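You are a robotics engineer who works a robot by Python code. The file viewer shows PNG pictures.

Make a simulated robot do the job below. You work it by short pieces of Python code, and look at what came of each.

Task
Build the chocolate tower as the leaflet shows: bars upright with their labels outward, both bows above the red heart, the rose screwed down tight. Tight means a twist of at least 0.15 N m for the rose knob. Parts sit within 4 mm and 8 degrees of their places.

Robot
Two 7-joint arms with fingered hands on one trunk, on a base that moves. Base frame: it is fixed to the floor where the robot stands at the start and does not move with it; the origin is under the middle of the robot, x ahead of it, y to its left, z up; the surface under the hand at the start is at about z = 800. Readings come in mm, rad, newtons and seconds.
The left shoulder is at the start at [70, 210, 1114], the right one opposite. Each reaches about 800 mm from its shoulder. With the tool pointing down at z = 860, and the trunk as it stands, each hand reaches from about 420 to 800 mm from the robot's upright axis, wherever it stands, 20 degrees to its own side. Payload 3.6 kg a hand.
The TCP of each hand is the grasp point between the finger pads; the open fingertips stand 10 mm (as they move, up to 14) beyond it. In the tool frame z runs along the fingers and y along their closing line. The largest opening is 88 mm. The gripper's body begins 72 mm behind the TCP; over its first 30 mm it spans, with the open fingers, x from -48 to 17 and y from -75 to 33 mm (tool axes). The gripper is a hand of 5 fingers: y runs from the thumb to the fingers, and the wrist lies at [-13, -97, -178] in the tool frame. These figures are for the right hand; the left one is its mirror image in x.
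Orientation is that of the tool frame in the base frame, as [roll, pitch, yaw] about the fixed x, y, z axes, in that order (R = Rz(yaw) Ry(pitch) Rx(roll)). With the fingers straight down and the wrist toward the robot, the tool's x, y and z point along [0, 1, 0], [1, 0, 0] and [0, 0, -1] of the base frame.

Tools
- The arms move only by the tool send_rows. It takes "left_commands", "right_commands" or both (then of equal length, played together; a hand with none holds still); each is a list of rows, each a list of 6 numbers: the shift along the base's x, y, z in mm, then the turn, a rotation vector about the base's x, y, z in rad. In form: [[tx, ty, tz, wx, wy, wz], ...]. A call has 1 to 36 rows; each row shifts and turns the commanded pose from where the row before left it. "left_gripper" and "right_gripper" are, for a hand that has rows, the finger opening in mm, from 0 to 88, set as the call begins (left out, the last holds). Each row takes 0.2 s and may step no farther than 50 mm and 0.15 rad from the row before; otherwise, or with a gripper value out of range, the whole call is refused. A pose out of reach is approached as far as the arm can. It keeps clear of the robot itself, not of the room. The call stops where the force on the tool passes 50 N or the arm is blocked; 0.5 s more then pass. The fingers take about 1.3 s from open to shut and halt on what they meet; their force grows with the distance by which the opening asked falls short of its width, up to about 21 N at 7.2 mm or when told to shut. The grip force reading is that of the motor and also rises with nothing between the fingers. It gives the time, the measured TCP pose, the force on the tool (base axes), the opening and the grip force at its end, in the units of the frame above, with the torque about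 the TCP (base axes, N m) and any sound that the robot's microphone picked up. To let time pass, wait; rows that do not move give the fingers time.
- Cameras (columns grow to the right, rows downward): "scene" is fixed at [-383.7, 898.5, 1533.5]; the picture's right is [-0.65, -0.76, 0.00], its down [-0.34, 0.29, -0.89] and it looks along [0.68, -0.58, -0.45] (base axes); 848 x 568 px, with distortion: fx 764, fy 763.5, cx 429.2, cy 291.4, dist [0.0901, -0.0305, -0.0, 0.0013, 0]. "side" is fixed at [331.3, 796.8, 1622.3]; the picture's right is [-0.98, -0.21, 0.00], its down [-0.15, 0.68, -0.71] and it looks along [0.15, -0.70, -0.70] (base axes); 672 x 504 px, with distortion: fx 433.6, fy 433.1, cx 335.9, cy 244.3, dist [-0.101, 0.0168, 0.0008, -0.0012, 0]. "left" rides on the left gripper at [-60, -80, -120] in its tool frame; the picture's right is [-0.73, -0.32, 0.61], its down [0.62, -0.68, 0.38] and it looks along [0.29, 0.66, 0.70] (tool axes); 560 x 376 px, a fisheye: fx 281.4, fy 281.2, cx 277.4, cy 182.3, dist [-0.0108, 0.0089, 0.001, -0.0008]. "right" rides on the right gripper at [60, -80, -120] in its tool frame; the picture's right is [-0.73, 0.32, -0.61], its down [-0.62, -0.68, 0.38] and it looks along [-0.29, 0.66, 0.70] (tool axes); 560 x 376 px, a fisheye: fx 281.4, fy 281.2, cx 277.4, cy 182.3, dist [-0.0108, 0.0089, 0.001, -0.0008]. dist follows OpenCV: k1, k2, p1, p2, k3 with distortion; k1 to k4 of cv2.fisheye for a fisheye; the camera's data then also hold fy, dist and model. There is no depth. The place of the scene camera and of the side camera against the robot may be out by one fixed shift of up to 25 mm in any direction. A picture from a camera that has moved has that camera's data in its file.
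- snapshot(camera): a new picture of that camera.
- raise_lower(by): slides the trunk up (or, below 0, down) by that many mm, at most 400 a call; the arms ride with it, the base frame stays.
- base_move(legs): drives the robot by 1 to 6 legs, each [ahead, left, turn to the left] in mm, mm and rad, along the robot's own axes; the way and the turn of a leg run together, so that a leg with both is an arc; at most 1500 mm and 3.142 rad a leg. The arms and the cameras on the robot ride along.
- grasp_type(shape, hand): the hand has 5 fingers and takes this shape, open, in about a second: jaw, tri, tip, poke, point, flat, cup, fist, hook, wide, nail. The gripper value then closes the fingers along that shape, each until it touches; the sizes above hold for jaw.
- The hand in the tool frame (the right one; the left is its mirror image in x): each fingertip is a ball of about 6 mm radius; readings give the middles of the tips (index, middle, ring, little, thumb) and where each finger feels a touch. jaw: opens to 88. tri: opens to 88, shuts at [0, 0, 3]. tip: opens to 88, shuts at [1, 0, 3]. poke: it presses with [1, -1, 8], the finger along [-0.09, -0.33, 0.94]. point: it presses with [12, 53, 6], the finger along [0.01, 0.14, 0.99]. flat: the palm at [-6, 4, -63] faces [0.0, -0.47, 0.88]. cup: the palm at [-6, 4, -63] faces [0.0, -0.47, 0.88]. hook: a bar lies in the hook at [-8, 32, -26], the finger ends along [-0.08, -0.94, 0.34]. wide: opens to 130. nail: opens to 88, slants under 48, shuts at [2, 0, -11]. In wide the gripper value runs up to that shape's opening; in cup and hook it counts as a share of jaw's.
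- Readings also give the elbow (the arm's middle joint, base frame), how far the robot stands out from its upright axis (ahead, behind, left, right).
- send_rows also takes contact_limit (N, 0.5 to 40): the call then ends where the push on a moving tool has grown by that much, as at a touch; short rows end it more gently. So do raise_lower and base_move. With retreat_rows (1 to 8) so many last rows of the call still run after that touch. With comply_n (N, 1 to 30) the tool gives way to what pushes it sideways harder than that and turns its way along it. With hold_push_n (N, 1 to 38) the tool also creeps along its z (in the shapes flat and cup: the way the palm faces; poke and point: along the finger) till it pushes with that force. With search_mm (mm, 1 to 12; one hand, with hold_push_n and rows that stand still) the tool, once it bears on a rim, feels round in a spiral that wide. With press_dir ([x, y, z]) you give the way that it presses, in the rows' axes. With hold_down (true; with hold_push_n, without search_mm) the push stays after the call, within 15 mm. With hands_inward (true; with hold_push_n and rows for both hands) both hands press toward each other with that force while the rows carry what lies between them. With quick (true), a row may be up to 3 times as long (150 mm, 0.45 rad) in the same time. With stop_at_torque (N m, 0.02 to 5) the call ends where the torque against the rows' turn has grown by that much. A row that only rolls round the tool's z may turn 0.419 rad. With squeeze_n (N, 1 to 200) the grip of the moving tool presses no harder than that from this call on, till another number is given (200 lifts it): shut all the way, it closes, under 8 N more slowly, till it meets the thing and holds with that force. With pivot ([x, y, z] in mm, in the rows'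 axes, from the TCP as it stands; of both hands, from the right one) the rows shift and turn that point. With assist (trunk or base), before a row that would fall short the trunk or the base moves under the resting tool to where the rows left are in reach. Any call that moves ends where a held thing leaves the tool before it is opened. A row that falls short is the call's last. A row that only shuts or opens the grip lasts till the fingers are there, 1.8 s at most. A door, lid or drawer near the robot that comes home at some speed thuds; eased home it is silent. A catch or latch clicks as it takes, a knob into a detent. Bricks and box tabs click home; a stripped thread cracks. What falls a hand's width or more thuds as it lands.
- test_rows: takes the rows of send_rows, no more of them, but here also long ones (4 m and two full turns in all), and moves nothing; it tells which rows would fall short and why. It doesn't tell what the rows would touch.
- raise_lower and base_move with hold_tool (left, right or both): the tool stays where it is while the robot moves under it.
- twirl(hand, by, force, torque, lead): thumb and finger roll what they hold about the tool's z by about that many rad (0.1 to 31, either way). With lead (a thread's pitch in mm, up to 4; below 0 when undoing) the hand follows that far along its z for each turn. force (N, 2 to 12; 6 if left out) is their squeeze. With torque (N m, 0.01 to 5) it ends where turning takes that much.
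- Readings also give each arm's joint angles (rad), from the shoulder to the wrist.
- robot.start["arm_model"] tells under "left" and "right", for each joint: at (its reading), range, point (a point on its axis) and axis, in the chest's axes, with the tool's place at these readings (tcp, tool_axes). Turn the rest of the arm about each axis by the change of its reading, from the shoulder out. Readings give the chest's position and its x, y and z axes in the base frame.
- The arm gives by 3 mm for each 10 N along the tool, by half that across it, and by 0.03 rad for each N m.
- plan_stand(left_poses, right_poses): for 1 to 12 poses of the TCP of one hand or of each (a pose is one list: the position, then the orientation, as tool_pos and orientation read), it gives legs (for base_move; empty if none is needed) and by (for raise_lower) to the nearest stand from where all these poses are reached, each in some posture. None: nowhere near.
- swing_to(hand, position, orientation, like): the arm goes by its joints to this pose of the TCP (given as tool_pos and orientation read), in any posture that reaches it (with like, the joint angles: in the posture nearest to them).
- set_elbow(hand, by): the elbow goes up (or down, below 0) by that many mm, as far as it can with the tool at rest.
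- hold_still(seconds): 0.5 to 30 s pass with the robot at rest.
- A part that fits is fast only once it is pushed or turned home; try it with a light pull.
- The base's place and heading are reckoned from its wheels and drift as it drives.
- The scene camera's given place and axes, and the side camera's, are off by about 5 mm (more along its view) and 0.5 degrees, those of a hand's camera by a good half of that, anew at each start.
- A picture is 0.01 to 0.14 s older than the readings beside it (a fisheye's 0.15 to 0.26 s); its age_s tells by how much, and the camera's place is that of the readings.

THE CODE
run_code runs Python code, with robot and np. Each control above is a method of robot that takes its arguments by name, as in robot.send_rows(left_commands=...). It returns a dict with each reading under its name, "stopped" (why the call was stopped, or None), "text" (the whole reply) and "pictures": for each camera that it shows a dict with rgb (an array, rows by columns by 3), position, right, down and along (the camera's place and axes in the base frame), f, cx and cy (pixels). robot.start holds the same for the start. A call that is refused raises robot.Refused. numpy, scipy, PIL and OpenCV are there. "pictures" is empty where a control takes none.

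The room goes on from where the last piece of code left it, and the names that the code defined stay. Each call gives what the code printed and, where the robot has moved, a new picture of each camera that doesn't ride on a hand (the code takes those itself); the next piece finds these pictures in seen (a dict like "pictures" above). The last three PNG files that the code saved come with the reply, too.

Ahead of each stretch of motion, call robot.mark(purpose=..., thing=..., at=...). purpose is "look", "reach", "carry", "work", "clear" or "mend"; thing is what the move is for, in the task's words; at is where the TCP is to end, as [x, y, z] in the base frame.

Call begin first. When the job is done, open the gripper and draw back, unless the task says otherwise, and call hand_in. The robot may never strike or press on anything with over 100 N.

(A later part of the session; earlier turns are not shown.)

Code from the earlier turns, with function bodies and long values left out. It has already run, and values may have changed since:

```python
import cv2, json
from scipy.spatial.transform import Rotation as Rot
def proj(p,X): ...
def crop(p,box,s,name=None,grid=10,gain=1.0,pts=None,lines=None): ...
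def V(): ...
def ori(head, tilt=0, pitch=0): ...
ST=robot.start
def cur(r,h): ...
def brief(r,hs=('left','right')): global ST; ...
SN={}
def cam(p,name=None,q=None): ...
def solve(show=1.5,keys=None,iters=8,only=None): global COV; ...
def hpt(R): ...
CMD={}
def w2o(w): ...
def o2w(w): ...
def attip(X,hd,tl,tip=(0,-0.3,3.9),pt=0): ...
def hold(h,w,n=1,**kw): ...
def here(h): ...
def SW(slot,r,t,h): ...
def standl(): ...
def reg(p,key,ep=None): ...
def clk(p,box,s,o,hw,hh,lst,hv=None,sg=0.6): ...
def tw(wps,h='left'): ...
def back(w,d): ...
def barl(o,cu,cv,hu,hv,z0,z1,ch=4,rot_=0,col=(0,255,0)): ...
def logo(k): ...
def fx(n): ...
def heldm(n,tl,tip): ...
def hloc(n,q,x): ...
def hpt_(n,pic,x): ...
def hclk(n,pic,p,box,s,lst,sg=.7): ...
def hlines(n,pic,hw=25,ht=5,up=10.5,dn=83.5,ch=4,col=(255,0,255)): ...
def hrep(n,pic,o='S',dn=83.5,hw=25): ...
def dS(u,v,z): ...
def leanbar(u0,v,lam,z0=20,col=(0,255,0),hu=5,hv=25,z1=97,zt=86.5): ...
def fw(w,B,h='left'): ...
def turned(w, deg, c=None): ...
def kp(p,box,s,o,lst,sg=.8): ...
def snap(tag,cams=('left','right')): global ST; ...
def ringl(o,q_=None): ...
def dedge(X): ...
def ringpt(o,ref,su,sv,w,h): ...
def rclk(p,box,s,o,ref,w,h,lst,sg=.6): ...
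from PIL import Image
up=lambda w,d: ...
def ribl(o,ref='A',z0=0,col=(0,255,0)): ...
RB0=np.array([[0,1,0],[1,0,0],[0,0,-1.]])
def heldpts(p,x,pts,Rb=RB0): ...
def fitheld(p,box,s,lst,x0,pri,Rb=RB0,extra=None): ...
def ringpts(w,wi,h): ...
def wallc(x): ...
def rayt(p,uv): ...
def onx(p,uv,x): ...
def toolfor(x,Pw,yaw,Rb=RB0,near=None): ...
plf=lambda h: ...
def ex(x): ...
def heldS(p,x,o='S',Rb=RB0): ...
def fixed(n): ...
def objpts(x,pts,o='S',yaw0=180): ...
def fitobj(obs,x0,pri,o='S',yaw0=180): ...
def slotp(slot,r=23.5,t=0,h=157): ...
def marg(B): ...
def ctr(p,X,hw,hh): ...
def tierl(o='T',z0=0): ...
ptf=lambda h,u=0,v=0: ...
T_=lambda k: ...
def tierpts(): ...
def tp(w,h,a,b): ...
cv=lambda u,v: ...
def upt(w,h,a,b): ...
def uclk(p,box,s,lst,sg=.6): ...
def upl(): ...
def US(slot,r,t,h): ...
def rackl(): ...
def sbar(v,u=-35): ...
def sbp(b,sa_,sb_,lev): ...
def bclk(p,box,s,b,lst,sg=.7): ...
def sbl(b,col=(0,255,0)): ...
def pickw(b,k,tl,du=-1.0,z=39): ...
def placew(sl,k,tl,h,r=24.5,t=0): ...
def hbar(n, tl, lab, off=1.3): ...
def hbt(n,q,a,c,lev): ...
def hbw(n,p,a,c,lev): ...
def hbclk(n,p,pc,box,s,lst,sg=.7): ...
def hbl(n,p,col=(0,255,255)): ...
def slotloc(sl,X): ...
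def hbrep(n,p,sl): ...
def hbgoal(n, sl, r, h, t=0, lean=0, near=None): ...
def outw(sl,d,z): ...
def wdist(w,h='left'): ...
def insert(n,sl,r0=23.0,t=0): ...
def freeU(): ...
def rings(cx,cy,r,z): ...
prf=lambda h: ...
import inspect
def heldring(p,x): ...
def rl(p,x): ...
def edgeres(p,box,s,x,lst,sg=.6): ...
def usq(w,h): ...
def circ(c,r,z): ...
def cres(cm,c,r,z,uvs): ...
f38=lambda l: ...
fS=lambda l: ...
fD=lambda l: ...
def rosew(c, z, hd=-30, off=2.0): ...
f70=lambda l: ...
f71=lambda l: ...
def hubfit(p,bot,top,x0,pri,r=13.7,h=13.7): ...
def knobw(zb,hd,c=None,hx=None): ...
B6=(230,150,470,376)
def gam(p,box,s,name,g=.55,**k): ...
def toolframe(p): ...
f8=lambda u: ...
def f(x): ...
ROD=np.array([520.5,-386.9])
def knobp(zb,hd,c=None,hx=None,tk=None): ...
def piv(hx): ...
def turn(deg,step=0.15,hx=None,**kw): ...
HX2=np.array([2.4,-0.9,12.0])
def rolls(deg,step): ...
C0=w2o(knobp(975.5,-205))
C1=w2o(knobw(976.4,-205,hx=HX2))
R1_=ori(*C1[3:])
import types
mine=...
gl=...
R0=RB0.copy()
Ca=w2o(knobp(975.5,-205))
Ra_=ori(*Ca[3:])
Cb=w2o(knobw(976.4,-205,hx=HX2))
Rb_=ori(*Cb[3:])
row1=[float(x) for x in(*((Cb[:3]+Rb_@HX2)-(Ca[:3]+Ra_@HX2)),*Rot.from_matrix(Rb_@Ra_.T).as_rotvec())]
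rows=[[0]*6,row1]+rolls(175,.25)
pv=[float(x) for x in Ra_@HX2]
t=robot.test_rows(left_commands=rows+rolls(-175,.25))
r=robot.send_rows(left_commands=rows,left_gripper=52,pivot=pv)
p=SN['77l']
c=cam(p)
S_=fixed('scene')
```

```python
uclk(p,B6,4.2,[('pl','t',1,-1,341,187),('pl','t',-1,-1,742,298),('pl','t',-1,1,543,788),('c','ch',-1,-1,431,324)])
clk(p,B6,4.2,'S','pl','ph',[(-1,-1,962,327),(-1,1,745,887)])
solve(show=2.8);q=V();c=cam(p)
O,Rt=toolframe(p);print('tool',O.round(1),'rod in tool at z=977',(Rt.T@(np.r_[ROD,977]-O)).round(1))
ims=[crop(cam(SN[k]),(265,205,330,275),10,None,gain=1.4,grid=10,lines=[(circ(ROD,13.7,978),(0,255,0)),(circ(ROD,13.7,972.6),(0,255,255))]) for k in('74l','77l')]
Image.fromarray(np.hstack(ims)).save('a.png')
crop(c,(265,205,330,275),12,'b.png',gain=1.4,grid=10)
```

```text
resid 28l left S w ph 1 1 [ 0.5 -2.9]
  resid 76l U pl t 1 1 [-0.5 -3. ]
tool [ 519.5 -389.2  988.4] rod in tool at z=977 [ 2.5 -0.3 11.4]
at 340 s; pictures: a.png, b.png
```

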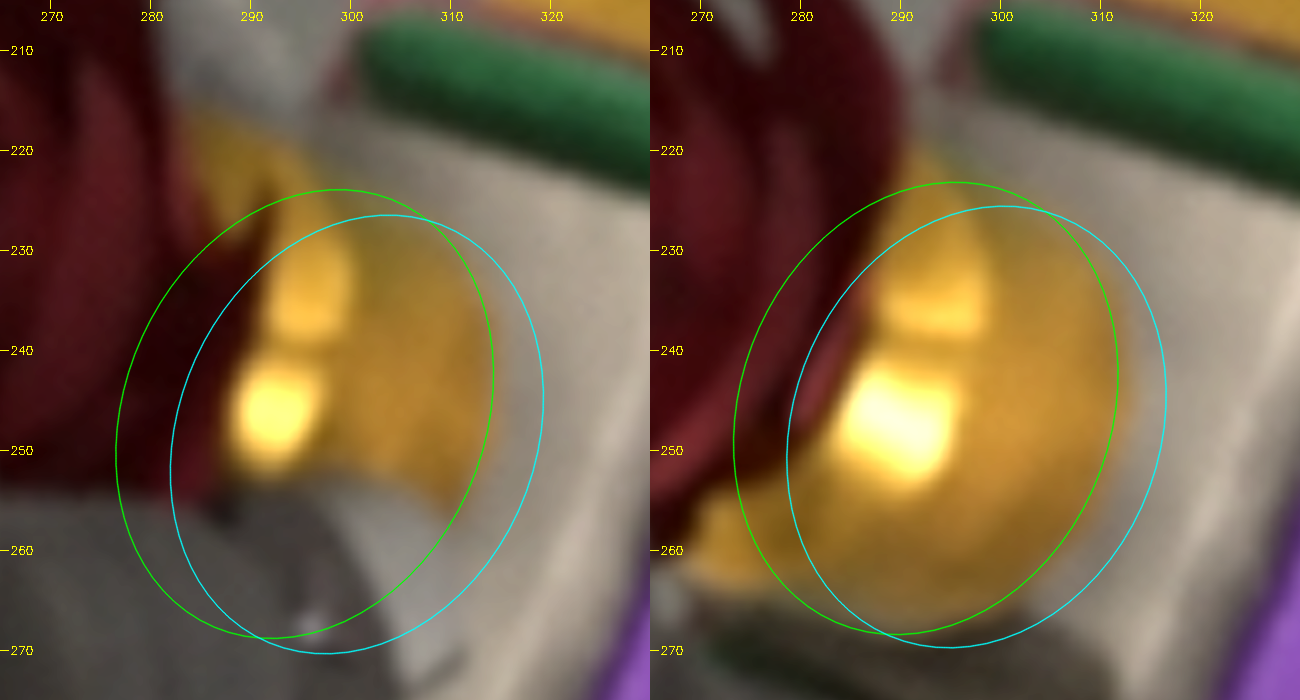

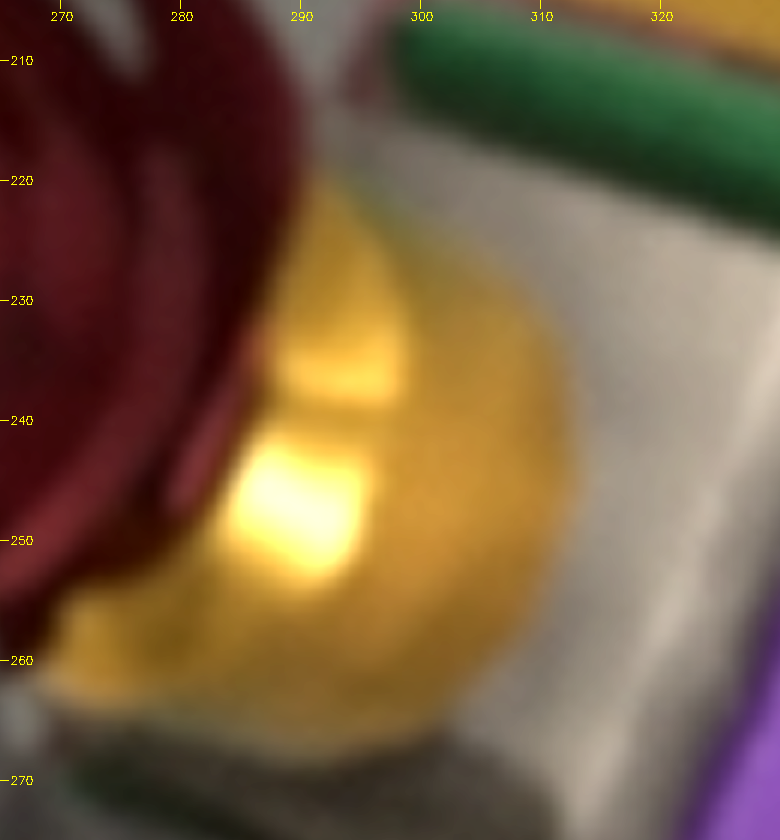

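```python
def stroke(deg=-175,step=.17,tq=.12,push=3,sq=11):
    r=hold('left',12,n=1,squeeze_n=sq)
    P_,R=cur(ST,'left');pv=[float(x) for x in R@HX2]
    r=robot.send_rows(left_commands=rolls(deg,step),pivot=pv,hold_push_n=push,stop_at_torque=tq);brief(r,('left',))
    print('  pos',o2w(np.r_[r['left_tool_pos'],0,0,0])[:3].round(1),np.array(r['left_fingertips'])[[0,1,4]].tolist());return r
r=stroke()
snap('78',('left',))
p=SN['78l'];c=cam(p)
crop(c,(230,150,470,376),4.2,'a.png',gain=1.3,grid=20)
S_=fixed('scene');crop(cam(S_),(570,165,640,235),13,'c.png',gain=1.3,grid=10)
```

```text
stopped: None | t 341.6 base [136.3, -198.2, -0.374] chest [139.8, -202.2, 1351.3]
  left [522.7, -383.4, 987.0] [-3.14, 0.001, 1.065] F [1.6, 1.2, 0.6] M [-0.02, -0.04, 0.02] w 18.8 gf 11.1 q [1.511, 0.178, -2.149, 1.95, 0.593, -1.257, 2.018]
   > left_mean force: [0.24, -0.02, 0.0]
   > left_touch: [[-4.5, 11.9, 3.2], [7.8, 12.7, 4.5], -, -, [1.7, -11.7, 1.8]]
   > right_mean force: [-0.04, 0.09, -0.13]
   > left joints allow a turn about the tool's z of: [1.396, -1.745]
  tips [[-5.2, 14.0, 3.5], [-1.5, -16.0, 1.4]]
stopped: None | t 346.1 base [136.3, -198.3, -0.374] chest [139.9, -202.9, 1352.1]
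  left [524.6, -377.3, 984.9] [3.141, 0.001, -1.991] F [4.3, 0.7, 2.9] M [-0.01, 0.02, 0.03] w 18.8 gf 10.3 q [1.655, -0.232, -2.562, 1.051, -0.325, 1.29, 0.616]
   > left_touch: [[-2.6, 9.8, 2.8], [7.7, 10.7, 4.1], -, -, [-0.6, -13.8, 2.4]]
   > left joints allow a turn about the tool's z of: [0.349, -4.712]
  pos [ 521.7 -383.   984.9] [[-5.0, 14.5, 2.9], [9.9, 15.1, 3.4], [-0.7, -16.9, 1.9]]
  pic 78l vs last reading [-0.4 -0.1  0.1]
at 346 s; pictures: scene, side, a.png, c.png
```

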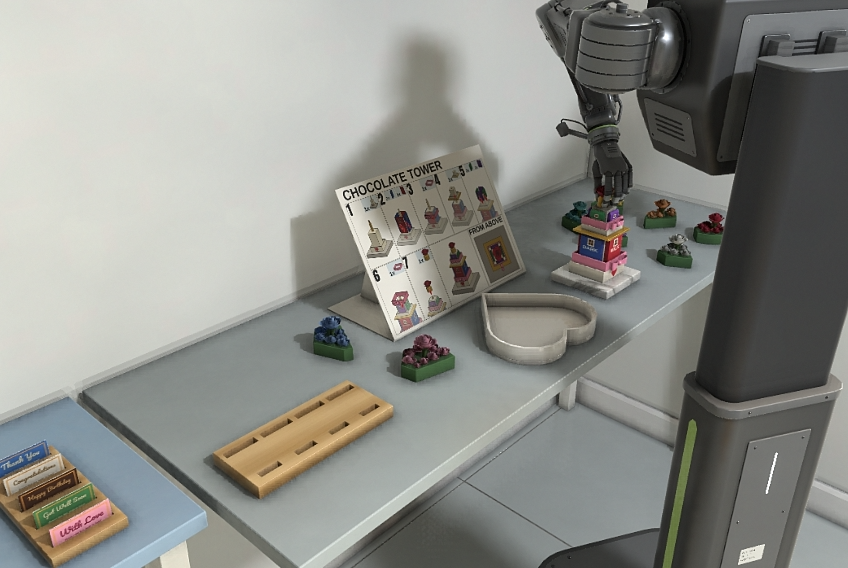

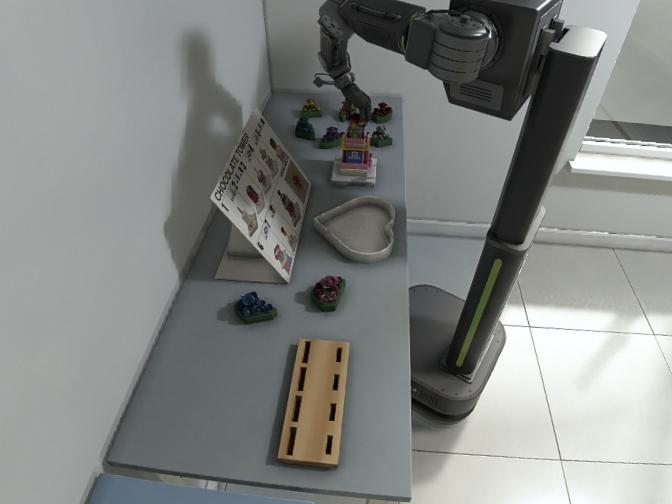

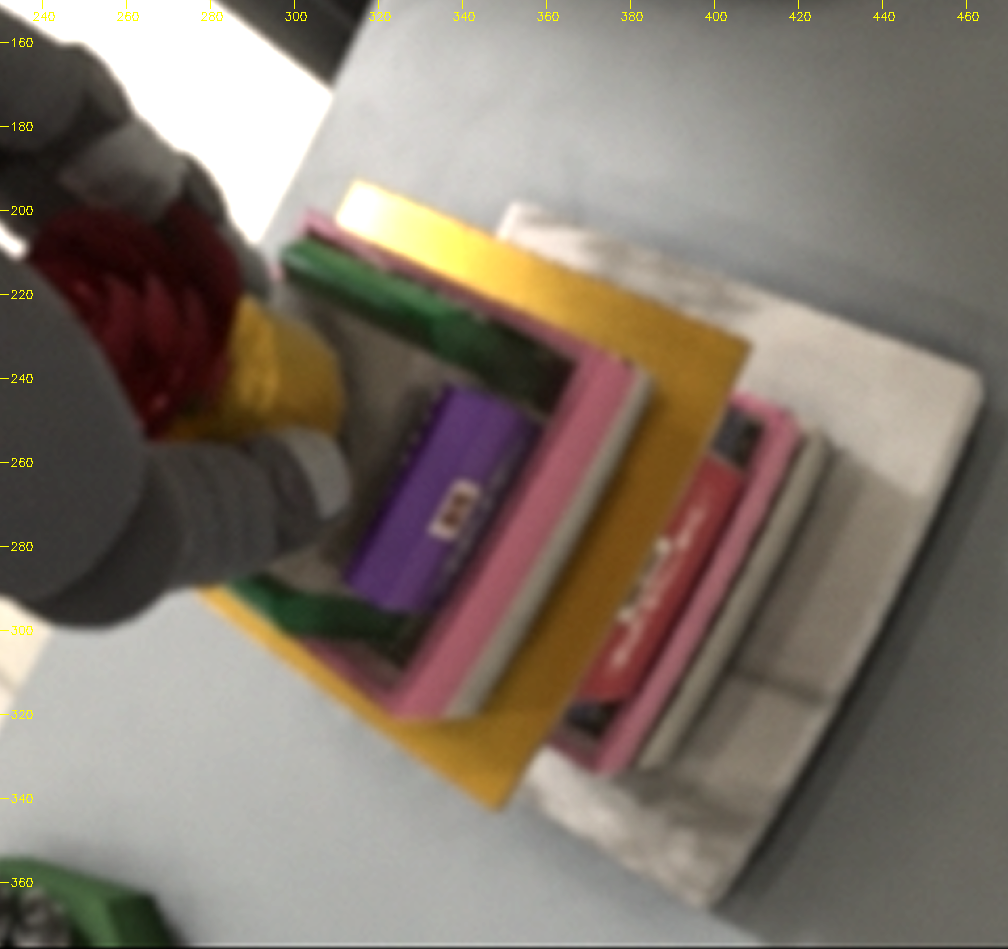

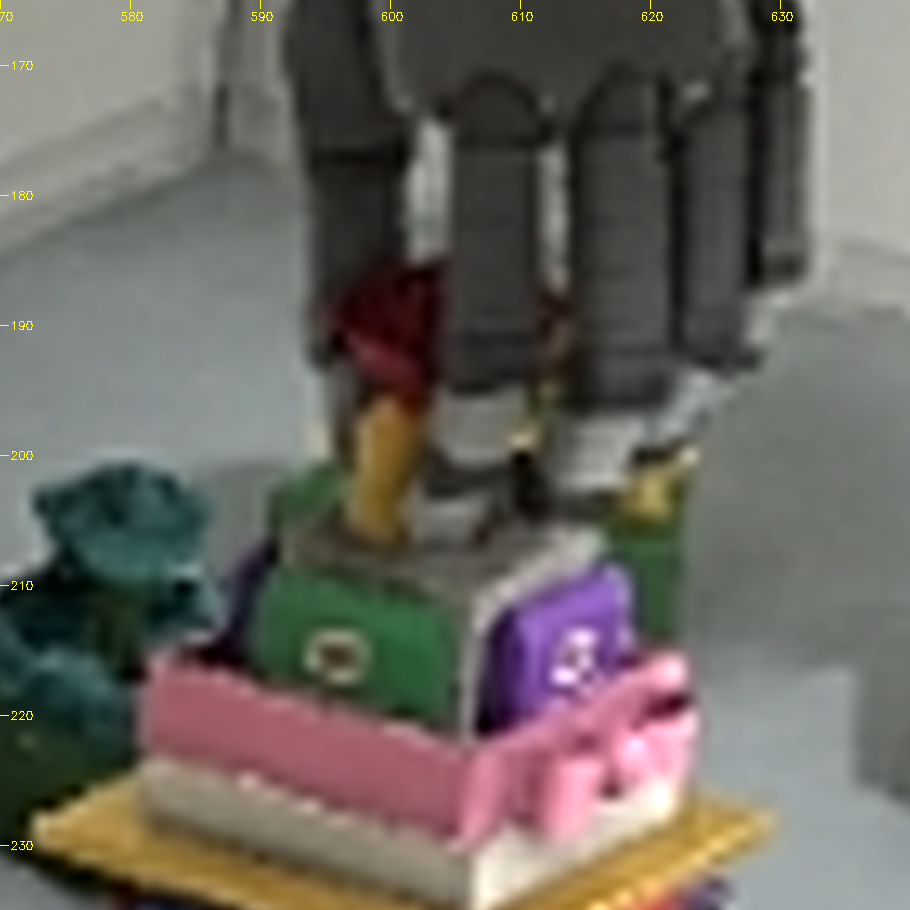

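```python
def back(deg=175,dz=1.6,dx=0):
    P_,R=cur(ST,'left');pv=[float(x) for x in R@HX2]
    rows=[[0]*6,[dx,0,dz,0,0,0]]+rolls(deg,.25)
    t=robot.test_rows(left_commands=rows)['text'];assert 'fall short' not in t,t[:300]
    r=robot.send_rows(left_commands=rows,left_gripper=52,pivot=pv);brief(r,('left',))
    print('  pos',o2w(np.r_[r['left_tool_pos'],0,0,0])[:3].round(1));return r
r=back()
snap('79',('left',))
p=SN['79l'];c=cam(p)
crop(c,(230,150,470,376),4.2,'b.png',gain=1.3,grid=20)
S_=fixed('scene');crop(cam(S_),(570,165,640,235),13,'c.png',gain=1.3,grid=10)
```

```text
stopped: None | t 351.4 base [136.3, -198.3, -0.374] chest [139.7, -202.1, 1350.8]
  left [521.7, -381.9, 986.5] [-3.135, 0.0, 1.062] F [-0.4, -0.6, 0.6] M [-0.01, 0.0, -0.01] w 52.2 gf 0.2 q [1.499, 0.19, -2.136, 1.951, 0.59, -1.26, 1.997]
   > left joints allow a turn about the tool's z of: [1.396, -1.745]
  pos [ 518.7 -387.6  986.5]
  pic 79l vs last reading [ 0.1 -1.  -0.1]
at 351 s; pictures: scene, side, b.png, c.png
```

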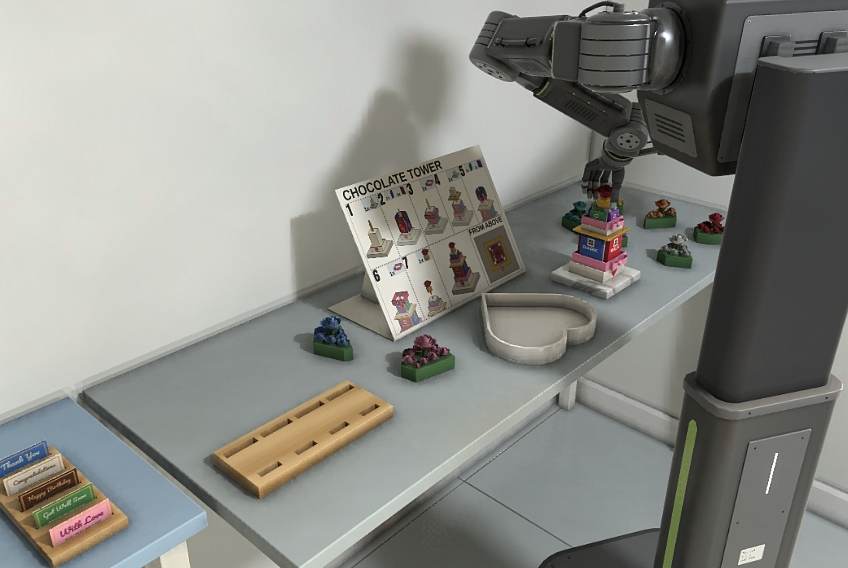

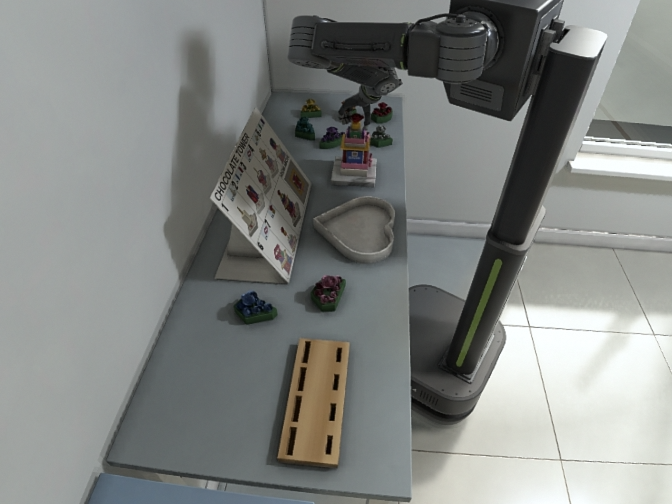

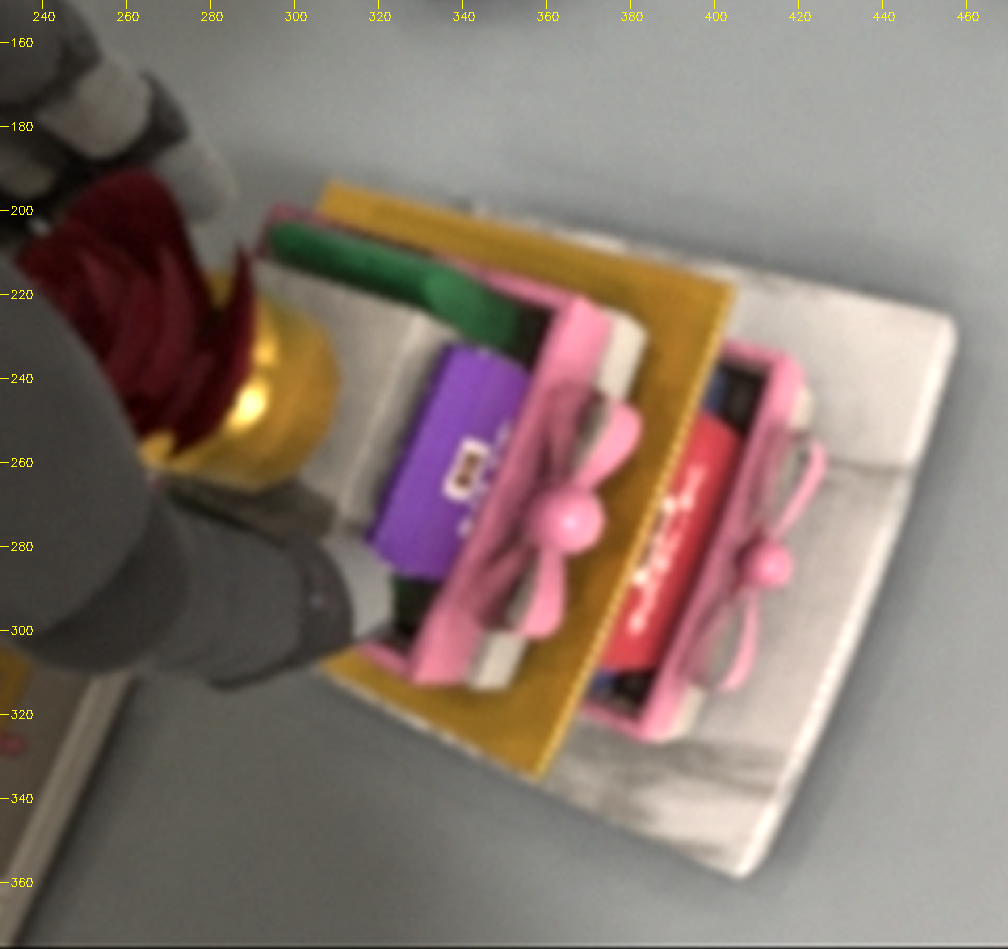

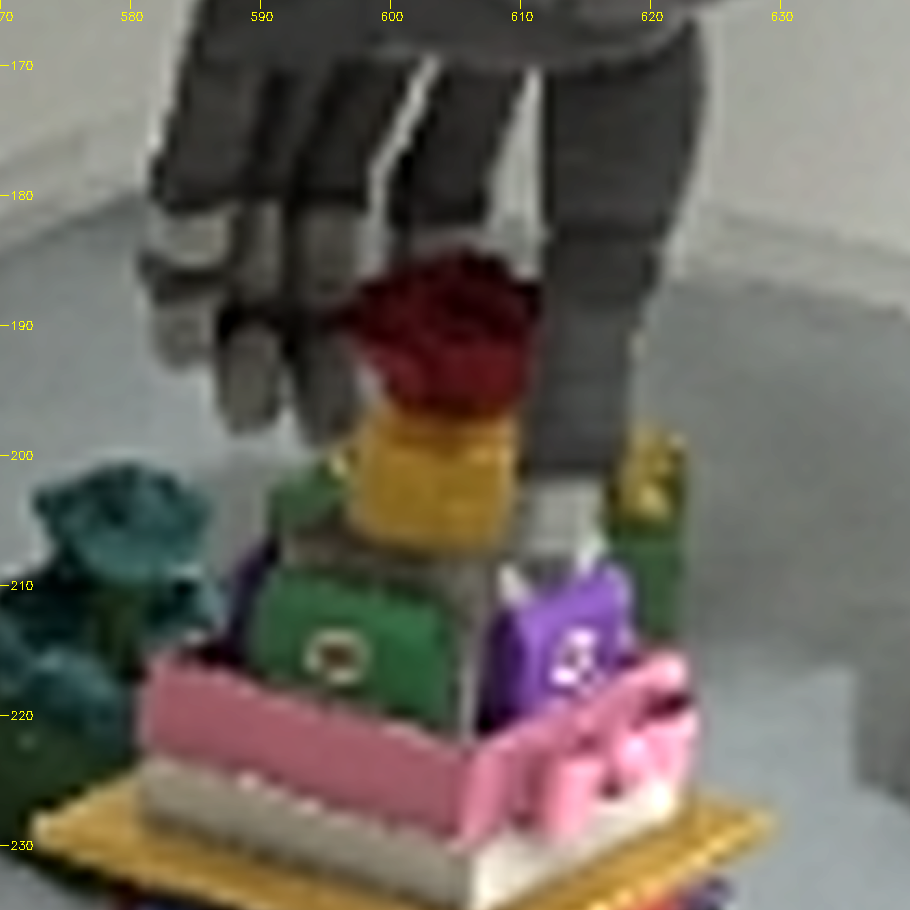

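```python
uclk(p,B6,4.2,[('pl','t',1,-1,329,180),('pl','t',-1,-1,732,287),('pl','t',-1,1,537,778),('c','ch',-1,-1,420,313)])
clk(p,B6,4.2,'S','pl','ph',[(-1,-1,955,316),(-1,1,741,880)])
solve(show=3.1);q=V();c=cam(p)
O,Rt=toolframe(p);print('tool',O.round(1),'rod in tool at z=977',(Rt.T@(np.r_[ROD,977]-O)).round(1))
from scipy.ndimage import map_coordinates
def hubz(p,a0=-35,a1=40):
    # height of the hub's lower edge from the gold/grey border, on the side that faces the camera
    c=cam(p);im=np.asarray(p['rgb']).astype(float);sat=(im[...,0]-im[...,2])/(im.sum(-1)+1)
    az=np.arctan2(*(c['position'][:2]-ROD)[::-1]);zs=np.arange(982,966,-.1);out=[]
    for a in az+np.radians(np.linspace(a0,a1,31)):
        uv=proj(c,np.c_[np.full(len(zs),ROD[0]+13.7*np.cos(a)),np.full(len(zs),ROD[1]+13.7*np.sin(a)),zs]);s=map_coordinates(sat,[uv[:,1],uv[:,0]],order=1)
        mid=(s[:15].mean()+s[-15:].mean())/2;out.append(zs[np.argmax(s<mid)])
    return np.median(out).round(2),np.std(out).round(2)
for k in('74l','75l','77l','79l'): print(k,hubz(SN[k],-40,5),hubz(SN[k],-5,40))
ims=[crop(cam(SN[k]),(260,205,325,275),10,None,gain=1.4,grid=10,lines=[(circ(ROD,13.7,978),(0,255,0)),(circ(ROD,13.7,972.6),(0,255,255))]) for k in('77l','79l')]
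Image.fromarray(np.hstack(ims)).save('a.png')
```

```text
tool [ 518.3 -388.6  986.7] rod in tool at z=977 [2.6 1.1 9.7]
74l (np.float64(982.0), np.float64(2.2)) (np.float64(977.9), np.float64(0.2))
75l (np.float64(982.0), np.float64(2.05)) (np.float64(978.7), np.float64(0.25))
77l (np.float64(977.3), np.float64(0.31)) (np.float64(977.2), np.float64(0.22))
79l (np.float64(976.6), np.float64(0.23)) (np.float64(976.7), np.float64(0.15))
at 351 s; pictures: a.png
```

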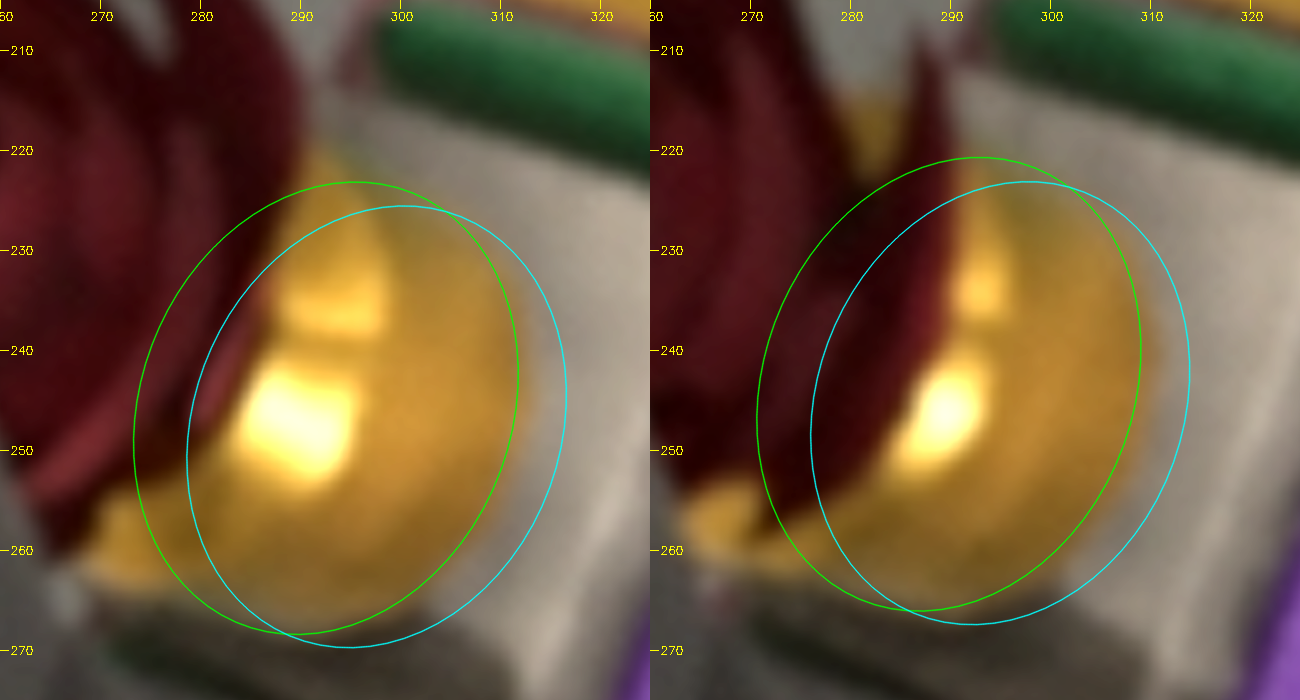

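```python
DES0=np.array([520.6,-388.8]);DR=np.array([1.9,1.4])
def rd(r): return o2w(np.r_[r['left_tool_pos'],0,0,0])[:3]
def stroke(corr,deg=-175,step=.2,tq=.12,push=2.5,sq=11):
    r=robot.send_rows(left_commands=[[float(x) for x in(*corr,0,0,0)]]+[[0]*6]*3,left_gripper=12,squeeze_n=sq)
    print('closed',r['stopped'],rd(r).round(1),r['left_wrist_force'],r['left_gripper_width'],r['left_gripper_force']);brief(r,())
    P_,R=cur(ST,'left');pv=[float(x) for x in R@HX2]
    rows=rolls(deg,step)
    for w_ in rows: w_[0],w_[1]=[float(x) for x in DR*w_[5]/np.radians(-175)]
    r=robot.send_rows(left_commands=rows,pivot=pv,hold_push_n=push,stop_at_torque=tq);brief(r,('left',))
    print('  pos',rd(r).round(1),np.array(r['left_fingertips'])[[0,1,4]].tolist());return r
def back(deg=175,dz=1.6,dxy=(0,0)):
    P_,R=cur(ST,'left');pv=[float(x) for x in R@HX2]
    rl_=rolls(deg,.27)
    for w_ in rl_: w_[0],w_[1]=[float(x) for x in (np.array(dxy)-DR)*w_[5]/np.radians(175)]
    rows=[[0]*6,[0,0,float(dz),0,0,0]]+rl_
    t=robot.test_rows(left_commands=rows)['text'];assert 'fall short' not in t,t[:300]
    r=robot.send_rows(left_commands=rows,left_gripper=52,pivot=pv);brief(r,('left',))
    print('  pos',rd(r).round(1));return r
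r=stroke((1.8,-1.0,1.6))
```

```text
closed None [ 518.6 -390.1  987.5] [-1.8, 0.2, 0.0] 21.1 11.0
stopped: None | t 352.8 base [136.3, -198.3, -0.374] chest [139.3, -202.0, 1350.7]
   > left_mean force: [-0.97, 0.11, -0.05]
   > left_touch: [[-3.9, 11.3, 3.6], [8.1, 11.7, 3.4], -, -, [1.7, -13.8, 1.6]]
   > right_mean force: [0.02, -0.14, -0.09]
   > left joints allow a turn about the tool's z of: [1.396, -1.745]
stopped: None | t 356.9 base [136.3, -198.3, -0.374] chest [139.3, -202.0, 1350.8]
  left [524.9, -378.1, 985.7] [3.139, -0.002, -1.989] F [-0.5, 2.2, 3.4] M [0.0, -0.03, 0.02] w 19.9 gf 11.7 q [1.653, -0.229, -2.56, 1.042, -0.323, 1.297, 0.611]
   > left_touch: [[-4.2, 10.1, 2.8], [7.9, 12.5, 2.8], -, -, [1.7, -13.6, 2.2]]
   > left joints allow a turn about the tool's z of: [0.349, -4.712]
  pos [ 521.9 -383.8  985.7] [[-4.7, 14.3, 3.1], [10.4, 15.1, 2.9], [0.2, -16.6, 1.6]]
at 357 s; pictures: scene, side
```

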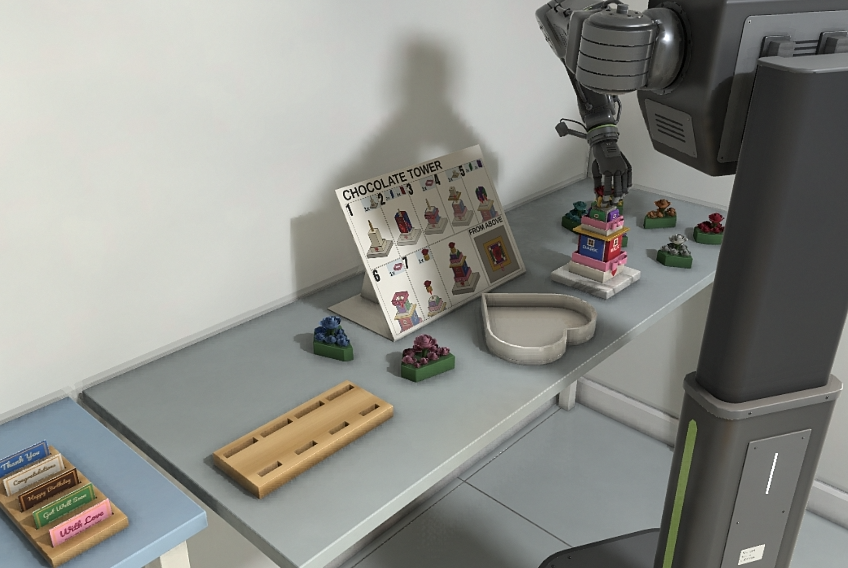

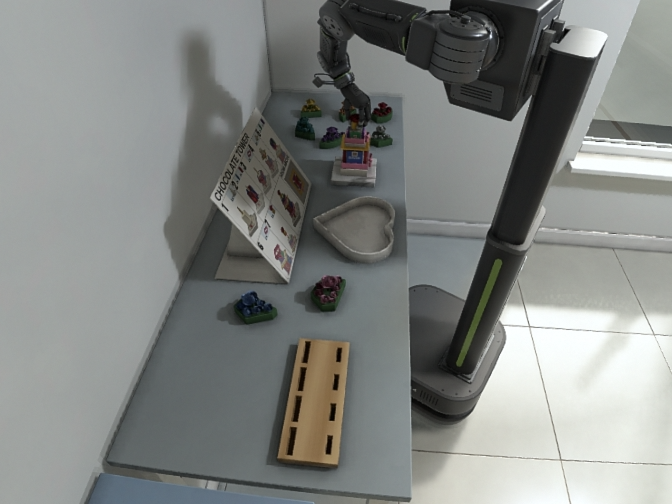

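```python
print([k for k in r.keys() if 'force' in k or 'moment' in k or 'sound' in k])
r=back(dz=1.8,dxy=(0,0.6))
snap('80',('left',))
p=SN['80l'];c=cam(p)
crop(c,(230,150,470,376),4.2,'b.png',gain=1.3,grid=20)
S_=fixed('scene');crop(cam(S_),(570,165,640,235),13,'c.png',gain=1.3,grid=10)
```

```text
['left_wrist_force', 'left_moment', 'left_gripper_force', 'right_wrist_force', 'right_moment', 'right_gripper_force']
stopped: None | t 361.9 base [136.3, -198.3, -0.374] chest [138.4, -203.3, 1351.3]
  left [521.4, -384.8, 985.8] [-3.132, -0.002, 1.064] F [0.5, 1.3, -0.2] M [-0.02, 0.0, 0.01] w 50.3 gf 0.0 q [1.499, 0.185, -2.135, 1.943, 0.595, -1.26, 1.995]
   > left joints allow a turn about the tool's z of: [1.396, -1.745]
  pos [ 518.3 -390.5  985.8]
  pic 80l vs last reading [1.5 1.7 2.3]
at 362 s; pictures: scene, side, b.png, c.png
```

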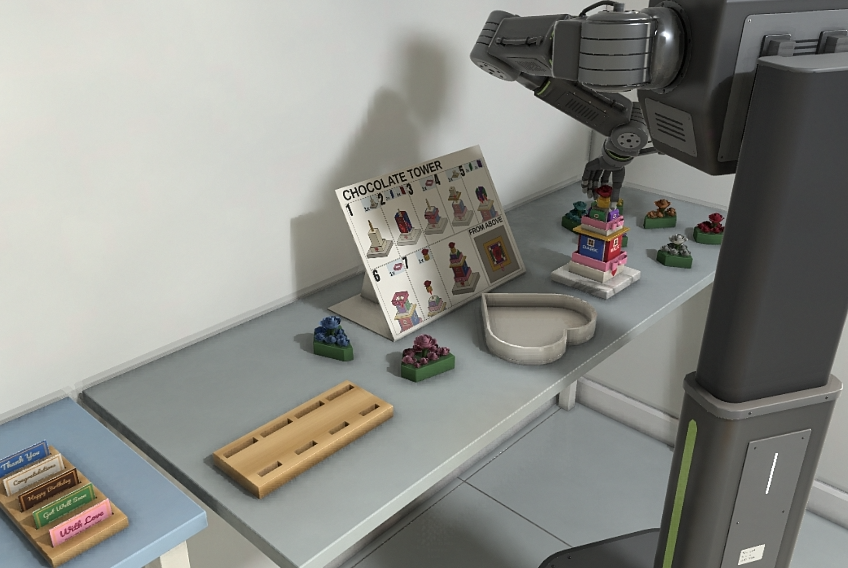

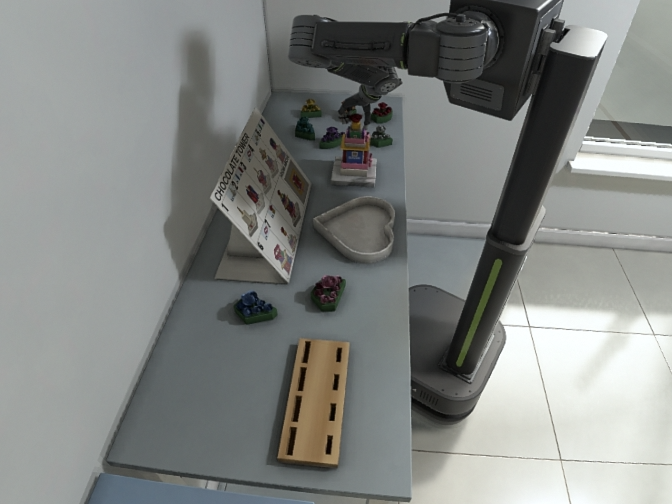

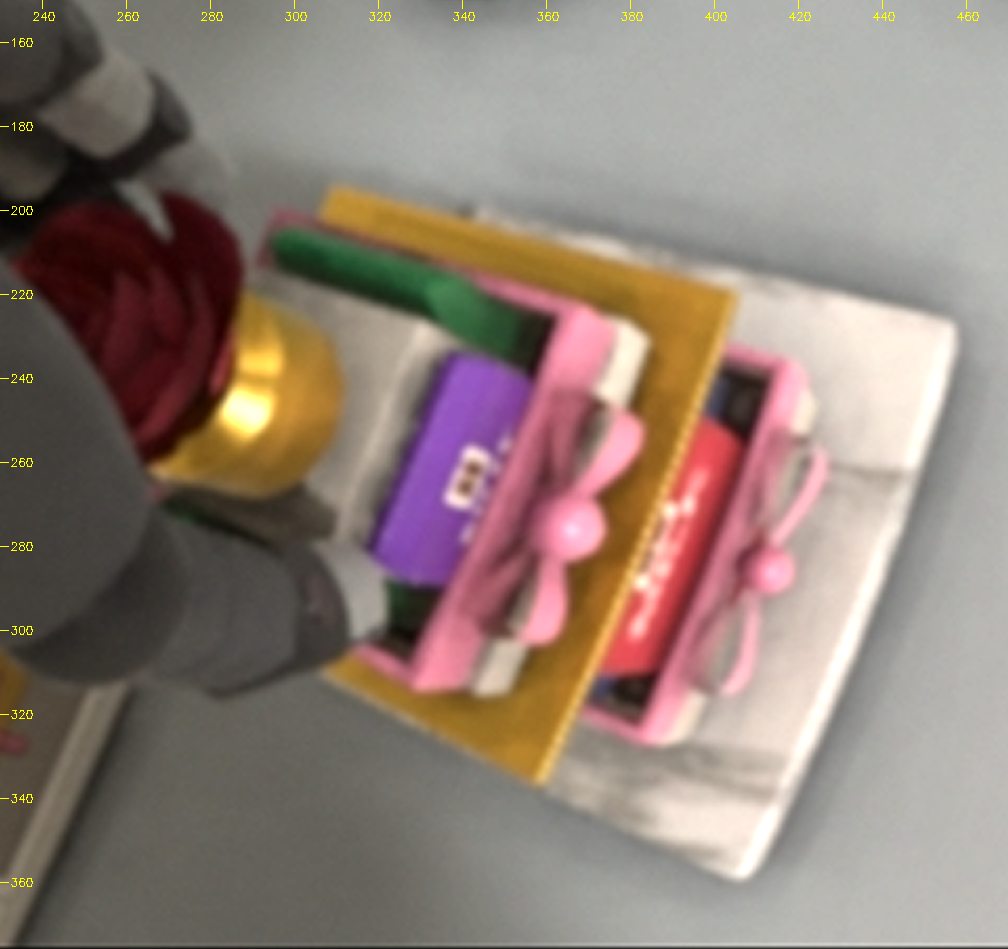

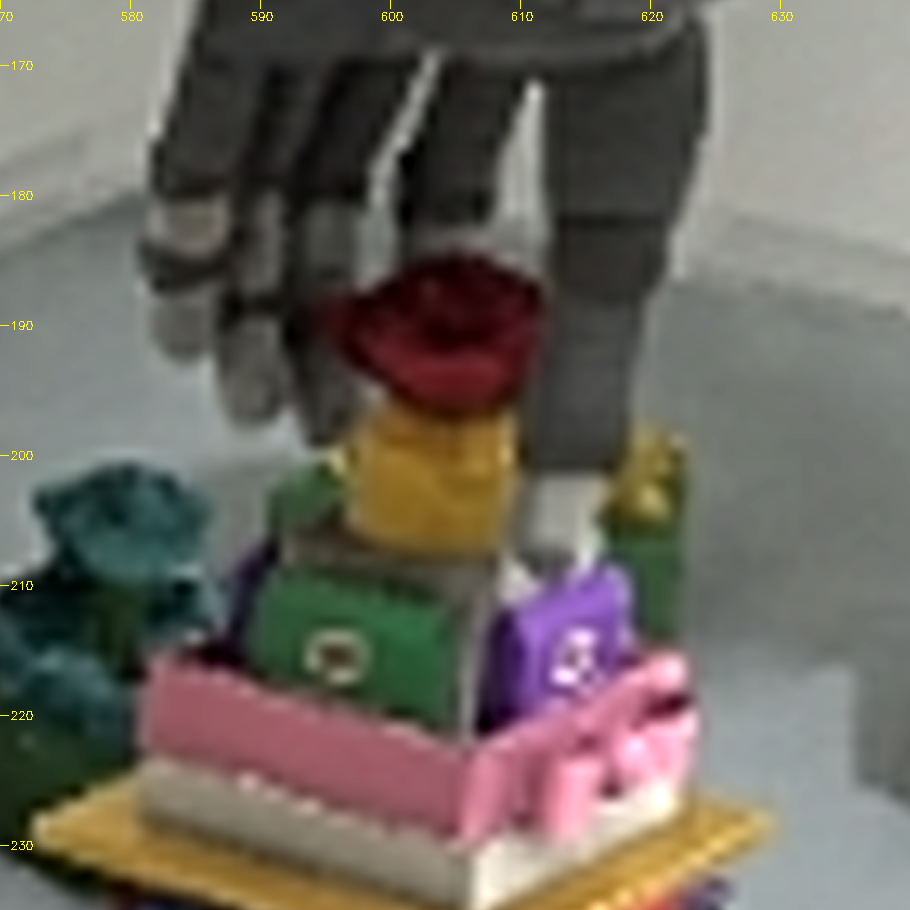

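```python
REF=SN['77l'];REFP=[('pl','t',1,-1,341,187),('pl','t',-1,-1,742,298),('pl','t',-1,1,543,788),('c','ch',-1,-1,431,324),(-1,-1,962,327),(-1,1,745,887)]
def track(p,ref=None):
    ref=ref or REF
    g0=cv2.cvtColor(np.asarray(ref['rgb']).astype(np.uint8),cv2.COLOR_RGB2GRAY);g1=cv2.cvtColor(np.asarray(p['rgb']).astype(np.uint8),cv2.COLOR_RGB2GRAY)
    g1=np.clip(g1*(g0[190:370,290:460].mean()/g1[190:370,290:460].mean()),0,255).astype(np.uint8)
    P0=np.array([[l[-2]/4.2+B6[0],l[-1]/4.2+B6[1]] for l in REFP],np.float32)
    P1,st_,er=cv2.calcOpticalFlowPyrLK(g0,g1,P0[:,None],None,winSize=(17,17),maxLevel=1,criteria=(3,50,.001))
    P1=P1[:,0];print('  flow',(P1-P0).round(1).tolist())
    U=[(P1[i]-B6[:2])*4.2 for i in range(6)]
    uclk(p,B6,4.2,[(*REFP[i][:4],*U[i]) for i in range(4)]);clk(p,B6,4.2,'S','pl','ph',[(*REFP[i][:2],*U[i]) for i in(4,5)])
    solve(show=3.3);globals()['q']=V()
    O,Rt=toolframe(p);zb=(hubz(p,-40,5)[0]+hubz(p,-5,40)[0])/2
    want=np.r_[ROD,zb]-Rt@HX2;print('  tool',O.round(1),'hub z',round(zb,2),'rod in tool',(Rt.T@(np.r_[ROD,zb]-O)).round(1),'corr',(want-O).round(1),'tilt',np.degrees(Rt[:2,2]).round(1),'U yaw',np.degrees(q['U_a']).round(1))
    return want-O,zb
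corr,zb=track(p)
```

```text
flow [[-1.7999999523162842, -0.800000011920929], [-1.899999976158142, -1.2000000476837158], [-1.100000023841858, -0.8999999761581421], [-1.899999976158142, -0.30000001192092896], [-1.600000023841858, -1.5], [-0.800000011920929, -1.0]]
  tool [ 518.8 -389.5  987.7] hub z 976.4 rod in tool [ 3.   0.3 11.3] corr [ 1.3 -0.1  0.7] tilt [-0.3  0.5] U yaw 6.5
at 362 s; pictures: none, as the robot has not moved
```

```python
def stroke(corr,deg=-175,step=.2,tq=.12,push=2.5,sq=11):
    P_,R=cur(ST,'left');lv=np.cross(R[:,2],[0,0,-1.])*.6
    r=robot.send_rows(left_commands=[[float(x) for x in(*corr,*lv)]]+[[0]*6]*3,left_gripper=12,squeeze_n=sq)
    global_st(r);print('closed',r['stopped'],r['left_wrist_force'],r['left_gripper_width'],r['left_gripper_force'],[l for l in r['text'].split('\n') if l.startswith(('left_mean','left_touch'))])
    assert r['stopped'] is None and np.hypot(*r['left_wrist_force'][:2])<5
    P_,R=cur(ST,'left');pv=[float(x) for x in R@HX2]
    rows=rolls(deg,step)
    for w_ in rows: w_[0],w_[1]=[float(x) for x in DR*w_[5]/np.radians(-175)]
    r=robot.send_rows(left_commands=rows,pivot=pv,hold_push_n=push,stop_at_torque=tq);brief(r,('left',))
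    print('  pos',rd(r).round(1),np.array(r['left_fingertips'])[[0,1,4]].tolist());return r
import io,contextlib
def global_st(r):
    with contextlib.redirect_stdout(io.StringIO()): brief(r,())
NT=80
def cycle(nmax):
    global r,corr,zb,NT,p
    for i in range(nmax):
        assert np.abs(corr).max()<3.5
        r=stroke(corr)
        if r['stopped'] or np.hypot(*r['left_wrist_force'][:2])>6 or abs(r['left_moment'][2])>.1: return False
        r=back(dz=2.0,dxy=(.8,0.4))
        if r['stopped']: return False
        NT+=1;snap(str(NT),('left',));p=SN[f'{NT}l'];corr,zb=track(p)
    return True
print(cycle(2))
crop(cam(p),(230,150,470,376),4.2,'b.png',gain=1.3,grid=20)
S_=fixed('scene');crop(cam(S_),(570,165,640,235),13,'c.png',gain=1.3,grid=10)
```

```text
closed None [-2.9, 0.8, -0.2] 24.4 10.6 ['left_mean force: [-1.68, 0.71, 0.02]', 'left_touch: [[-4.2, 11.6, 3.4], [6.7, 12.0, 1.6], -, -, [0.8, -12.5, 1.9]]']
stopped: None | t 367.6 base [136.3, -198.3, -0.376] chest [138.8, -204.7, 1351.1]
  left [525.5, -377.3, 984.1] [3.139, -0.003, -1.991] F [0.0, -1.7, 4.5] M [0.0, 0.06, 0.0] w 20.9 gf 11.1 q [1.644, -0.227, -2.557, 1.033, -0.328, 1.302, 0.607]
   > left_touch: [[-3.7, 10.9, 3.2], [8.5, 13.0, 3.1], -, -, [2.8, -12.7, 2.0]]
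   > left joints allow a turn about the tool's z of: [0.349, -4.712]
  pos [ 522.4 -383.1  984.1] [[-5.8, 15.7, 2.4], [8.9, 16.9, 2.8], [0.6, -16.3, 1.6]]
stopped: None | t 372.5 base [136.3, -198.3, -0.374] chest [141.0, -202.0, 1351.2]
  left [523.4, -383.4, 987.0] [-3.138, 0.001, 1.059] F [0.2, 0.6, -0.3] M [-0.02, 0.0, -0.03] w 49.8 gf 0.0 q [1.485, 0.201, -2.124, 1.946, 0.578, -1.264, 1.983]
   > left joints allow a turn about the tool's z of: [1.396, -1.745]
  pos [ 520.2 -389.2  987. ]
  pic 81l vs last reading [ 2.4  0.6 -0.8]
  flow [[-0.10000000149011612, -0.5], [1.2999999523162842, -1.0], [1.7000000476837158, 0.6000000238418579], [1.399999976158142, -0.800000011920929], [1.100000023841858, -1.2999999523162842], [1.7999999523162842, 0.4000000059604645]]
  tool [ 521.4 -388.5  986.3] hub z 975.55 rod in tool [ 0.9 -1.6 10.8] corr [-1.3 -0.9  1.2] tilt [-0.1  0.1] U yaw 6.4
closed None [-2.3, 0.4, 0.0] 23.9 10.9 ['left_mean force: [-1.33, 0.71, 0.4]', 'left_touch: [[-3.8, 11.5, 1.7], [8.3, 12.3, 2.9], -, -, [1.6, -12.9, 2.3]]']
stopped: None | t 378.0 base [136.3, -198.3, -0.376] chest [140.6, -202.9, 1351.0]
  left [525.6, -377.7, 984.8] [3.131, -0.003, -1.988] F [2.3, 0.2, 1.9] M [0.03, 0.02, 0.0] w 21.8 gf 11.0 q [1.648, -0.227, -2.56, 1.031, -0.318, 1.309, 0.606]
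   > left_touch: [[-3.1, 12.1, 2.7], [7.5, 12.9, 3.3], -, -, [2.2, -11.9, 2.2]]
   > left joints allow a turn about the tool's z of: [0.349, -4.712]
  pos [ 522.4 -383.5  984.8] [[-6.2, 14.6, 3.3], [9.5, 16.4, 3.5], [1.0, -15.9, 2.2]]
stopped: None | t 383.1 base [136.3, -198.3, -0.374] chest [140.4, -202.5, 1348.1]
  left [521.8, -382.6, 986.7] [3.135, -0.001, 1.061] F [0.9, 0.1, -0.6] M [-0.03, 0.02, 0.02] w 50.7 gf 0.1 q [1.506, 0.19, -2.138, 1.957, 0.579, -1.264, 2.004]
   > left joints allow a turn about the tool's z of: [1.396, -1.745]
  pos [ 518.5 -388.3  986.7]
  pic 82l vs last reading [ 1.8 -0.5 -0.4]
  flow [[1.100000023841858, -0.10000000149011612], [1.2000000476837158, 0.10000000149011612], [1.100000023841858, 0.699999988079071], [0.699999988079071, -0.10000000149011612], [1.2999999523162842, -0.0], [1.2999999523162842, 0.699999988079071]]
  tool [ 520.5 -388.7  987.4] hub z 974.45 rod in tool [ 1.5 -0.9 12.9] corr [-0.5 -0.7 -0.9] tilt [ 0.3 -0.1] U yaw 6.4
True
at 383 s; pictures: scene, side, b.png, c.png
```

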